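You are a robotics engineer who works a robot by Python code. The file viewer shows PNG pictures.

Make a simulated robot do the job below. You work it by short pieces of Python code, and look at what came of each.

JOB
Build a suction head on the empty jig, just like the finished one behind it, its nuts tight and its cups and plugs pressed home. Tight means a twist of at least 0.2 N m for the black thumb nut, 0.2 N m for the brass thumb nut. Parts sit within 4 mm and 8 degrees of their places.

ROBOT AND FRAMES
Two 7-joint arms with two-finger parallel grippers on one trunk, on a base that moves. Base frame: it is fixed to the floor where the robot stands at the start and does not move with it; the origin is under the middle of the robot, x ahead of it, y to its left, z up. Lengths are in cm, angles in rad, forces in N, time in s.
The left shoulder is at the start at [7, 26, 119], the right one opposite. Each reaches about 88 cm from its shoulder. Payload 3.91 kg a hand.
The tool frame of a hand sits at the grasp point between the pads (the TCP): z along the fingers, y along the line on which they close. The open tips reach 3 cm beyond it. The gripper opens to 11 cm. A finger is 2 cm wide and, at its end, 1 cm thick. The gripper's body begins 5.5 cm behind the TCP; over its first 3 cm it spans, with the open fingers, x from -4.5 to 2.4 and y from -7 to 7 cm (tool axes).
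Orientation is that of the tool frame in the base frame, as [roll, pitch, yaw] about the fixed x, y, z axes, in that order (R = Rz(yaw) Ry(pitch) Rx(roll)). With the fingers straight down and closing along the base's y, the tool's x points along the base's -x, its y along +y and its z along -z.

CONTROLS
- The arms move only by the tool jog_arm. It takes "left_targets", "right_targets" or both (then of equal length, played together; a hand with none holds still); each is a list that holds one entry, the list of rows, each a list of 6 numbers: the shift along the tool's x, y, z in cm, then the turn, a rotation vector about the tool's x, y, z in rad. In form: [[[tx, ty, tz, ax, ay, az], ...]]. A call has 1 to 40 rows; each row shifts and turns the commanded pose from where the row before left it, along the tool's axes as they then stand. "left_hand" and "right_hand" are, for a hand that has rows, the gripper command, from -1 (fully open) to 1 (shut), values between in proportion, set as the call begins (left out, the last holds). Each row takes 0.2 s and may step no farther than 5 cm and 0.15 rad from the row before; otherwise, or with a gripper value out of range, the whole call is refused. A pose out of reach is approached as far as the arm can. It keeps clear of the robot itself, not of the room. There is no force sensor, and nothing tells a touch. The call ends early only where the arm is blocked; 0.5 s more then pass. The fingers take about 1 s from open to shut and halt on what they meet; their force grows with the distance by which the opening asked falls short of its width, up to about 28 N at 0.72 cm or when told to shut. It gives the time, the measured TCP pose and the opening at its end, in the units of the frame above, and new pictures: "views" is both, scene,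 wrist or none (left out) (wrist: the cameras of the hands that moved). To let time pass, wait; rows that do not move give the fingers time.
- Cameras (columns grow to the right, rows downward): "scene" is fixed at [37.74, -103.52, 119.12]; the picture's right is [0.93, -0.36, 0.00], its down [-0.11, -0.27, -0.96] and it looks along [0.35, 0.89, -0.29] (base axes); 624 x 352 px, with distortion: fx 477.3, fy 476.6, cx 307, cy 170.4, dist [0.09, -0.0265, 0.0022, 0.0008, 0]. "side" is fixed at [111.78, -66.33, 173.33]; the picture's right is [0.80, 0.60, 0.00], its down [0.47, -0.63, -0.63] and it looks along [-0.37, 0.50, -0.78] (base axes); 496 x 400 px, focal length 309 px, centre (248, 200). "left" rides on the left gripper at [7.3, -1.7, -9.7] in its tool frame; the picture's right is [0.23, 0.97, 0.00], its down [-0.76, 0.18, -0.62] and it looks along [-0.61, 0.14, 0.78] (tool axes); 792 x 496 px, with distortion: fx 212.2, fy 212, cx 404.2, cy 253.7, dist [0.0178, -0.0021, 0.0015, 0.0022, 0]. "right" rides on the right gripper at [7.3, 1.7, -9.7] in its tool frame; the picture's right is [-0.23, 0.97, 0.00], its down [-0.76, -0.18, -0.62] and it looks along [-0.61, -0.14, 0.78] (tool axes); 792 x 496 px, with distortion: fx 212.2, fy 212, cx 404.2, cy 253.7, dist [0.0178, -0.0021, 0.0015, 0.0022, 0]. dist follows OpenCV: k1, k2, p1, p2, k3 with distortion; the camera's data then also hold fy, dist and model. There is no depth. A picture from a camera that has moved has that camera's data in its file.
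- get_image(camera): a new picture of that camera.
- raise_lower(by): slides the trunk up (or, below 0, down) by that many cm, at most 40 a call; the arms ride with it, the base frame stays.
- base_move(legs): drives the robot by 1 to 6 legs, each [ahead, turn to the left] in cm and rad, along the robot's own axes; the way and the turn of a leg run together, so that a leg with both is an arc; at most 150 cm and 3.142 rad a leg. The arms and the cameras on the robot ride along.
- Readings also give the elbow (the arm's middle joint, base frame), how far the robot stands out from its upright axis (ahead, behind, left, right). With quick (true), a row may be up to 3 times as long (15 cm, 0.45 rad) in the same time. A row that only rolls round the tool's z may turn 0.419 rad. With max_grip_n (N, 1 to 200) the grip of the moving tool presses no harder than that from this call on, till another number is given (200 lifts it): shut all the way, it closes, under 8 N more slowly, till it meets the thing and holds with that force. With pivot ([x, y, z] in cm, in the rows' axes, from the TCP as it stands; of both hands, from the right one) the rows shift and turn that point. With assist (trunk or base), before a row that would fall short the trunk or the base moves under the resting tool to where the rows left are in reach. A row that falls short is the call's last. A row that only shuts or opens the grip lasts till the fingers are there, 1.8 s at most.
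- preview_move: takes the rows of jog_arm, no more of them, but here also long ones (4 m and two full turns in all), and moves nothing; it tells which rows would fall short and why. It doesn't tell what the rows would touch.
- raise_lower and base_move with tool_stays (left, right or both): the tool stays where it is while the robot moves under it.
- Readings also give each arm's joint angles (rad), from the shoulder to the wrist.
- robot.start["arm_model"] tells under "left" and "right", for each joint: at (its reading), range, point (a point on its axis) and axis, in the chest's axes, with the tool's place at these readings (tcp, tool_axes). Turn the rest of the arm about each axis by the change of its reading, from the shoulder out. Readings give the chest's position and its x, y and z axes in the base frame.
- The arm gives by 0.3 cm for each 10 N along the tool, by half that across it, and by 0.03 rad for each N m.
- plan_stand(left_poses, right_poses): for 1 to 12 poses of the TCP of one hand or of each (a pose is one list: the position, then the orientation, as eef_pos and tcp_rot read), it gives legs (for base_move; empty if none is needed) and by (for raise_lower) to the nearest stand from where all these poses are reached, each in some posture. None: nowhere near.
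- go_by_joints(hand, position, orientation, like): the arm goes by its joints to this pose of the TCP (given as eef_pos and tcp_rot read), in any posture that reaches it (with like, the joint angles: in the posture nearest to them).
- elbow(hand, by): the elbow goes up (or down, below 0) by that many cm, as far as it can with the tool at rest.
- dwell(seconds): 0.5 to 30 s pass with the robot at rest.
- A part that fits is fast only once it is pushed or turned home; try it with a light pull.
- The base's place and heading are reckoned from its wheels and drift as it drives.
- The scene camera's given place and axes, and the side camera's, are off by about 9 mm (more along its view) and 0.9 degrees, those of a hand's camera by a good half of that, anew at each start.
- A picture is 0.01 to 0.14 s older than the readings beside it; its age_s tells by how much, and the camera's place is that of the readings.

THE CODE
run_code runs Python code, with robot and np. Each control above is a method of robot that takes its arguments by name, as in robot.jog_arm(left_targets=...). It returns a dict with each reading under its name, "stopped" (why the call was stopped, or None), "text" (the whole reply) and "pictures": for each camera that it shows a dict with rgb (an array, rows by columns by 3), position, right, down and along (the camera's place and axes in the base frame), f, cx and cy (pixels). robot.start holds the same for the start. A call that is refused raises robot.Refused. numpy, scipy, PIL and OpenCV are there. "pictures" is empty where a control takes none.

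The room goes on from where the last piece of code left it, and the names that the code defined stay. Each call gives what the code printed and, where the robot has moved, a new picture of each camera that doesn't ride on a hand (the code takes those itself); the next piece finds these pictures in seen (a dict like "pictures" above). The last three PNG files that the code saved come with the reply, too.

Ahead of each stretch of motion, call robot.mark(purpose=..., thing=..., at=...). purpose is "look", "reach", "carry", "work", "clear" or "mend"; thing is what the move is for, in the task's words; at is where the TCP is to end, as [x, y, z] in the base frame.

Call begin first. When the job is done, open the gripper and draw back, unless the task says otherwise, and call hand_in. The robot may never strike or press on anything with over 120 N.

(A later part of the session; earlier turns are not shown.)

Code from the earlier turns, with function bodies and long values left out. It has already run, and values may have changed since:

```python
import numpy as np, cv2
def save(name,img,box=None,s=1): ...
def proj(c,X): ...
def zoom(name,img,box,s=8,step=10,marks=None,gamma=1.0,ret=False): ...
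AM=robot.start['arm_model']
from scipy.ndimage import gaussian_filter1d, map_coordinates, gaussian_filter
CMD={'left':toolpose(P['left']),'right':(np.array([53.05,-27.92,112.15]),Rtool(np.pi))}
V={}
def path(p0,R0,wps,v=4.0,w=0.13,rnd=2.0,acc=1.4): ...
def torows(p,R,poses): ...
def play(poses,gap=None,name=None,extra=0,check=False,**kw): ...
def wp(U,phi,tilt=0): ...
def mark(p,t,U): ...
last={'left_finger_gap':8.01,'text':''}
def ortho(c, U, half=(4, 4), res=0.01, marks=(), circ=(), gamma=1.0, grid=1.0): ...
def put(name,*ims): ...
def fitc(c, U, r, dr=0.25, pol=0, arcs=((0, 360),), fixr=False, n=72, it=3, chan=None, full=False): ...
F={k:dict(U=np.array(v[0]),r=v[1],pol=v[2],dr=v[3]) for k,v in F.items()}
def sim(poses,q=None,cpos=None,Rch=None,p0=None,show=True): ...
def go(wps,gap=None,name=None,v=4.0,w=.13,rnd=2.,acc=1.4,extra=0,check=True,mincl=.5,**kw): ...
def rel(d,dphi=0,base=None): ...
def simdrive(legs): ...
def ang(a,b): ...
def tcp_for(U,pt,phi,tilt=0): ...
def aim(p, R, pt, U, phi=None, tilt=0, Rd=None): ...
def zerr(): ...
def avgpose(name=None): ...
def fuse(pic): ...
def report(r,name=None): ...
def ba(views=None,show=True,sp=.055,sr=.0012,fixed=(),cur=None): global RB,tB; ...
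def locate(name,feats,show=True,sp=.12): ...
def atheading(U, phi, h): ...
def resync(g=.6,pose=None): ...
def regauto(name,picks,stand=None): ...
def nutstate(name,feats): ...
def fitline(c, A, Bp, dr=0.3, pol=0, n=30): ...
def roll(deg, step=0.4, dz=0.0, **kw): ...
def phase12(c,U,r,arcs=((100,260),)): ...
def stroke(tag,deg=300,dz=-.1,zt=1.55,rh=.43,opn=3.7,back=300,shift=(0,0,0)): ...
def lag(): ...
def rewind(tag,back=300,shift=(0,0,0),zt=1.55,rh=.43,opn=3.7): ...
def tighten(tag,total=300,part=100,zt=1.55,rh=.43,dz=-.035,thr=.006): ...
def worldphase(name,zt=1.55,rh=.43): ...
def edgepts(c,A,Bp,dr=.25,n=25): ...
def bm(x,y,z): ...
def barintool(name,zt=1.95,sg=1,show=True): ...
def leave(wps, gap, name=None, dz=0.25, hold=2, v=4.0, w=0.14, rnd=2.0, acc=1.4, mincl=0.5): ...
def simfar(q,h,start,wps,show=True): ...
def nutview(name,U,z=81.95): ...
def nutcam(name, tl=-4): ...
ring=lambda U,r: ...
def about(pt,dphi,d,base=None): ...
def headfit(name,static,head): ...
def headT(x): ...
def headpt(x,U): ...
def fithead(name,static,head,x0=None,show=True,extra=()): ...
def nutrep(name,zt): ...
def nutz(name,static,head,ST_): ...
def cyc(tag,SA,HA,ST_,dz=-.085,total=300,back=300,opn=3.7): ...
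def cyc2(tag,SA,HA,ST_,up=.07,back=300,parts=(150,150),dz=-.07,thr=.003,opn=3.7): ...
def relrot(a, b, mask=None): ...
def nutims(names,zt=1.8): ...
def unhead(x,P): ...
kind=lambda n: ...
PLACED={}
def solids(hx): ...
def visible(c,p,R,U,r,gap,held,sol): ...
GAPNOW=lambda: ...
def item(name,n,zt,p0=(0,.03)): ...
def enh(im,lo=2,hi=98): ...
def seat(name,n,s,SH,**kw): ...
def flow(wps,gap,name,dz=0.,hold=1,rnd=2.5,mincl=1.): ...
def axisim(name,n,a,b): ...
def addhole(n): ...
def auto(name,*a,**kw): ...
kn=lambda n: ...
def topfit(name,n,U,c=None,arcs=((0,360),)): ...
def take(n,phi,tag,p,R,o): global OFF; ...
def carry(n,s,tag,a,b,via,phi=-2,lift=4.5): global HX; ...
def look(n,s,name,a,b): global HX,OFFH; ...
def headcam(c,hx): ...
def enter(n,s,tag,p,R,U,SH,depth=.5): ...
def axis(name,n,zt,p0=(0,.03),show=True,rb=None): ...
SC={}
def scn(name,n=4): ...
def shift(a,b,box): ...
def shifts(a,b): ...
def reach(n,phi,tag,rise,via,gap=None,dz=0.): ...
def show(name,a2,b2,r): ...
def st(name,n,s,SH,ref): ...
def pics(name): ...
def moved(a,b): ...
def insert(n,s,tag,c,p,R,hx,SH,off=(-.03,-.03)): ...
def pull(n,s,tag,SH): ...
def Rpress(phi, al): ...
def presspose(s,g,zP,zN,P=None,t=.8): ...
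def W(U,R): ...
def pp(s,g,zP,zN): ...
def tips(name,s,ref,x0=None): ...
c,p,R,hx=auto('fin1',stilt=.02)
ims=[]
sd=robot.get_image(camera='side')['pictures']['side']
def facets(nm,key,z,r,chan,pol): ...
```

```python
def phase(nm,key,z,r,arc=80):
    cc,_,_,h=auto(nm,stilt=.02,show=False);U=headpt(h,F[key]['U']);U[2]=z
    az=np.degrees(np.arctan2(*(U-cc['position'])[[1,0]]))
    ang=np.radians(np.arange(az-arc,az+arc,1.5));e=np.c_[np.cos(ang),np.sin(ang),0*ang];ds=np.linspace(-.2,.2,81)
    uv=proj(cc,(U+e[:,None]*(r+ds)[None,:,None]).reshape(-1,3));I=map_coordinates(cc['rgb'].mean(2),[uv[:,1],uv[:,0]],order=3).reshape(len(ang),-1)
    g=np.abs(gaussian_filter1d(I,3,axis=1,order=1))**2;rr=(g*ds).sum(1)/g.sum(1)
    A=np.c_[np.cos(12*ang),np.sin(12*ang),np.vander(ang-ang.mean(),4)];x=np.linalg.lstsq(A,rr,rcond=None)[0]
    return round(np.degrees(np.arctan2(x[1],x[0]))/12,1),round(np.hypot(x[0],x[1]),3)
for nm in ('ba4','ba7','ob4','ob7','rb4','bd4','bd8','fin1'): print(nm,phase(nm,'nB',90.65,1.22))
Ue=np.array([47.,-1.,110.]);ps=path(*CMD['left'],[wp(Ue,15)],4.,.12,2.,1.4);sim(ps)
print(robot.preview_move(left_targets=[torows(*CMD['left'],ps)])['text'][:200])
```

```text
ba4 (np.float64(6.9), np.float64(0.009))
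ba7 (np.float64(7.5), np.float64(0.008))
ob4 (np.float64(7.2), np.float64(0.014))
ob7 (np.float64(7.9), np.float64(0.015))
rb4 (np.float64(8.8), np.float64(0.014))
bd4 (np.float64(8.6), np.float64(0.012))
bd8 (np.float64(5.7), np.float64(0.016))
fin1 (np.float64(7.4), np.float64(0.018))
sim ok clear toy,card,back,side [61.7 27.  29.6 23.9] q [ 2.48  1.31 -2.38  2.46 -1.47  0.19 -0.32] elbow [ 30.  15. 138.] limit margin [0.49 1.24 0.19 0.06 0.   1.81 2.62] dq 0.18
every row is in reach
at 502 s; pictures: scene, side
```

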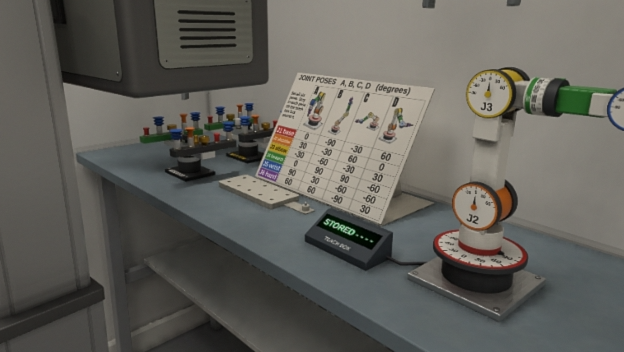

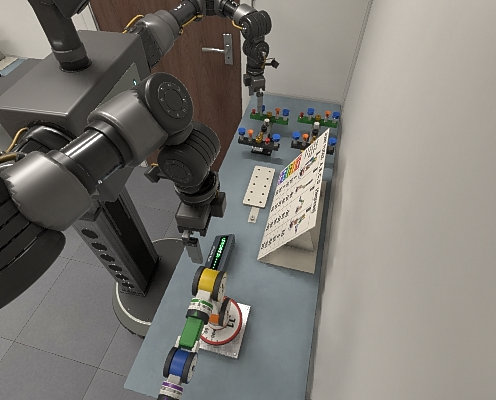

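```python
best=None
for tl in (-25,25):
    Ue=np.array([50.,3.,114.]);ps=path(*CMD['left'],[wp(Ue,30,tl)],4.,.12,2.,1.4);ok,mn,q=sim(ps)
    rg=np.array(AM['left']['range']);m=np.minimum(q-rg[:,0],rg[:,1]-q).min()
    if ok and mn.min()>5 and (best is None or m>best[0]): best=(m,ps,tl)
print(best[0],best[2])
mark('clear','suction head',Ue)
play(best[1],11.,'fin2',check=True)
scn('fin2',8);shifts('fin1','fin2')
zoom('a.png',dict(robot.get_image(camera='scene')['pictures']['scene'],rgb=SC['fin2'].clip(0,255).astype(np.uint8)),(130,90,300,185),s=7)
```

```text
SIM FAIL clear toy,card,back,side [61.7 26.9 29.1 24.2] q [ 2.44  1.09 -2.56  1.92 -1.47  0.61 -0.53] elbow [ 36.  13. 143.] limit margin [0.53 1.28 0.   0.46 0.   1.4  2.47] dq 0.18
SIM FAIL clear toy,card,back,side [61.7 27.  29.6 23.5] q [ 2.67  1.37 -2.53  2.46 -1.47 -0.11 -0.12] elbow [ 28.  16. 138.] limit margin [0.3  1.19 0.03 0.05 0.   1.89 2.63] dq 0.29
Traceback (most recent call last):
  File "code228", line 6, in <module>
    print(best[0],best[2])
          ~~~~^^^
TypeError: 'NoneType' object is not subscriptable
at 502 s; pictures: none, as the robot has not moved
```

```python
best=None
for Ue,tl in (((51,-4,111),0),((51,-8,111),0),((50,-6,111),10),((50,-6,111),-10)):
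    ps=path(*CMD['left'],[wp(np.array(Ue,float),30,tl)],4.,.12,2.,1.4);ok,mn,q=sim(ps)
    rg=np.array(AM['left']['range']);m=np.minimum(q-rg[:,0],rg[:,1]-q).min()
    if ok and mn.min()>5 and (best is None or m>best[0]): best=(m,ps,Ue,tl)
print(best[0],best[2:])
mark('clear','suction head',np.array(best[2],float))
play(best[1],11.,'fin2',check=True)
scn('fin2',8);shifts('fin1','fin2')
zoom('a.png',dict(robot.get_image(camera='scene')['pictures']['scene'],rgb=SC['fin2'].clip(0,255).astype(np.uint8)),(130,90,300,185),s=7)
```

```text
sim ok clear toy,card,back,side [61.7 26.7 29.4 24.2] q [ 2.21  1.19 -2.08  2.4  -1.47  0.22  0.04] elbow [ 36.  14. 139.] limit margin [0.76 1.28 0.48 0.11 0.   1.79 2.64] dq 0.09
sim ok clear toy,card,back,side [60.3 26.6 29.4 24.2] q [ 2.1   1.09 -1.94  2.48 -1.45  0.23  0.23] elbow [ 39.  12. 140.] limit margin [0.87 1.28 0.51 0.03 0.   1.78 2.65] dq 0.09
SIM FAIL clear toy,card,back,side [61.7 26.7 29.6 24.1] q [ 2.45  1.09 -2.49  2.51 -1.23 -0.01  0.14] elbow [ 35.  13. 144.] limit margin [0.51 1.27 0.07 0.   0.   1.98 2.66] dq 0.44
sim ok clear toy,card,back,side [61.7 26.6 29.3 24.2] q [ 2.14  1.15 -2.03  2.34 -1.46  0.38  0.02] elbow [ 37.  13. 139.] limit margin [0.82 1.28 0.5  0.17 0.   1.62 2.64] dq 0.1
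0.017793413385399193 ((51, -8, 111), 0)
[fin2] t=503.7 stop=None tcp=[ 50.89  -7.83 110.9 ] phi=29.9 err=[-0.11  0.17 -0.1 ] rerr=[ 0.002  0.003 -0.002] read-err=[-0.02 -0.03 -0.01] gap=10.87 q=[ 2.25  1.06 -2.17  2.48 -1.33  0.2   0.21] elbow=[ 39.  12. 142.] cz=130.76
   shift px fin1 -> fin2 {'gF': [-0.02, -0.02], 'gB': [0.01, 0.01], 'bF': [0.0, -0.02], 'bB': [0.02, 0.01], 'red': [0.01, 0.01], 'jig': [-0.09, 0.07]}
at 504 s; pictures: scene, side, a.png
```

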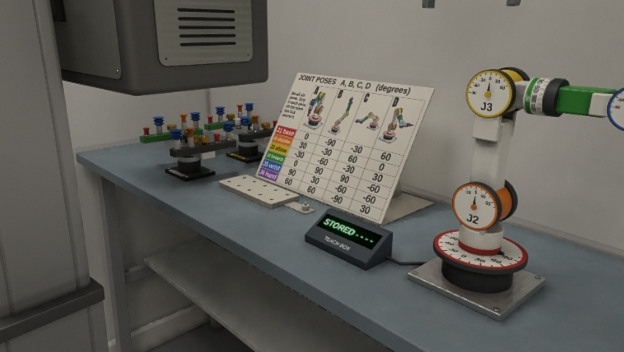

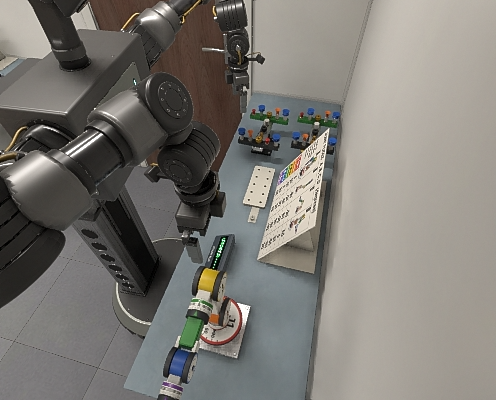

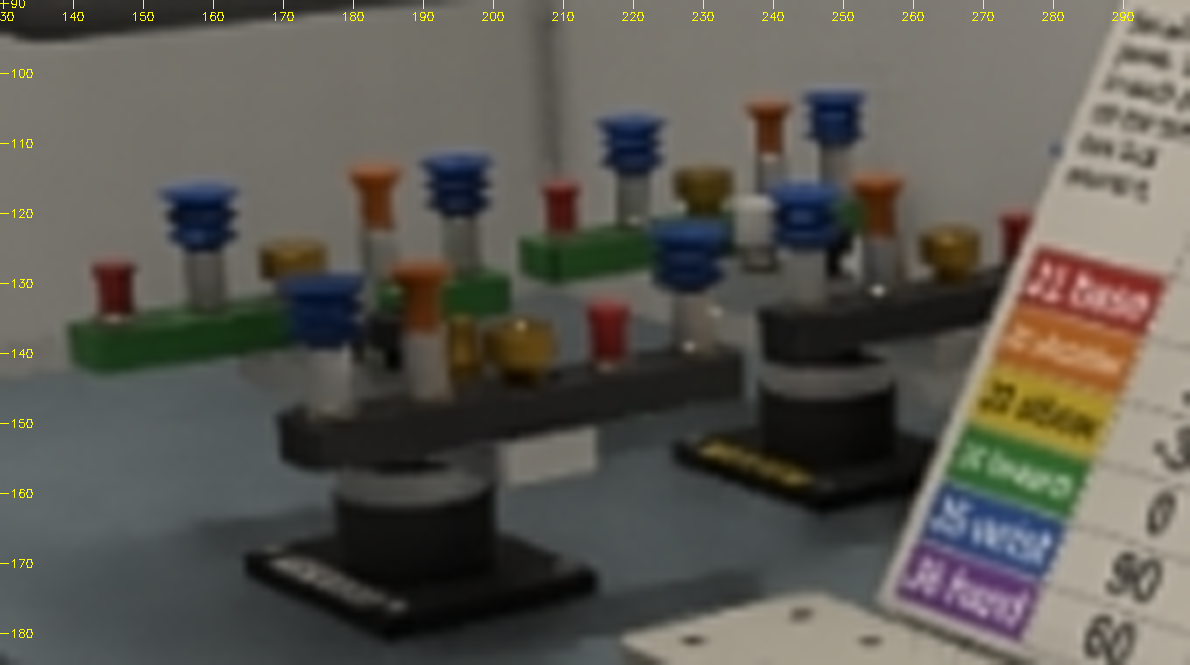

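Request:
hand_in()

```text
Handed in.
```

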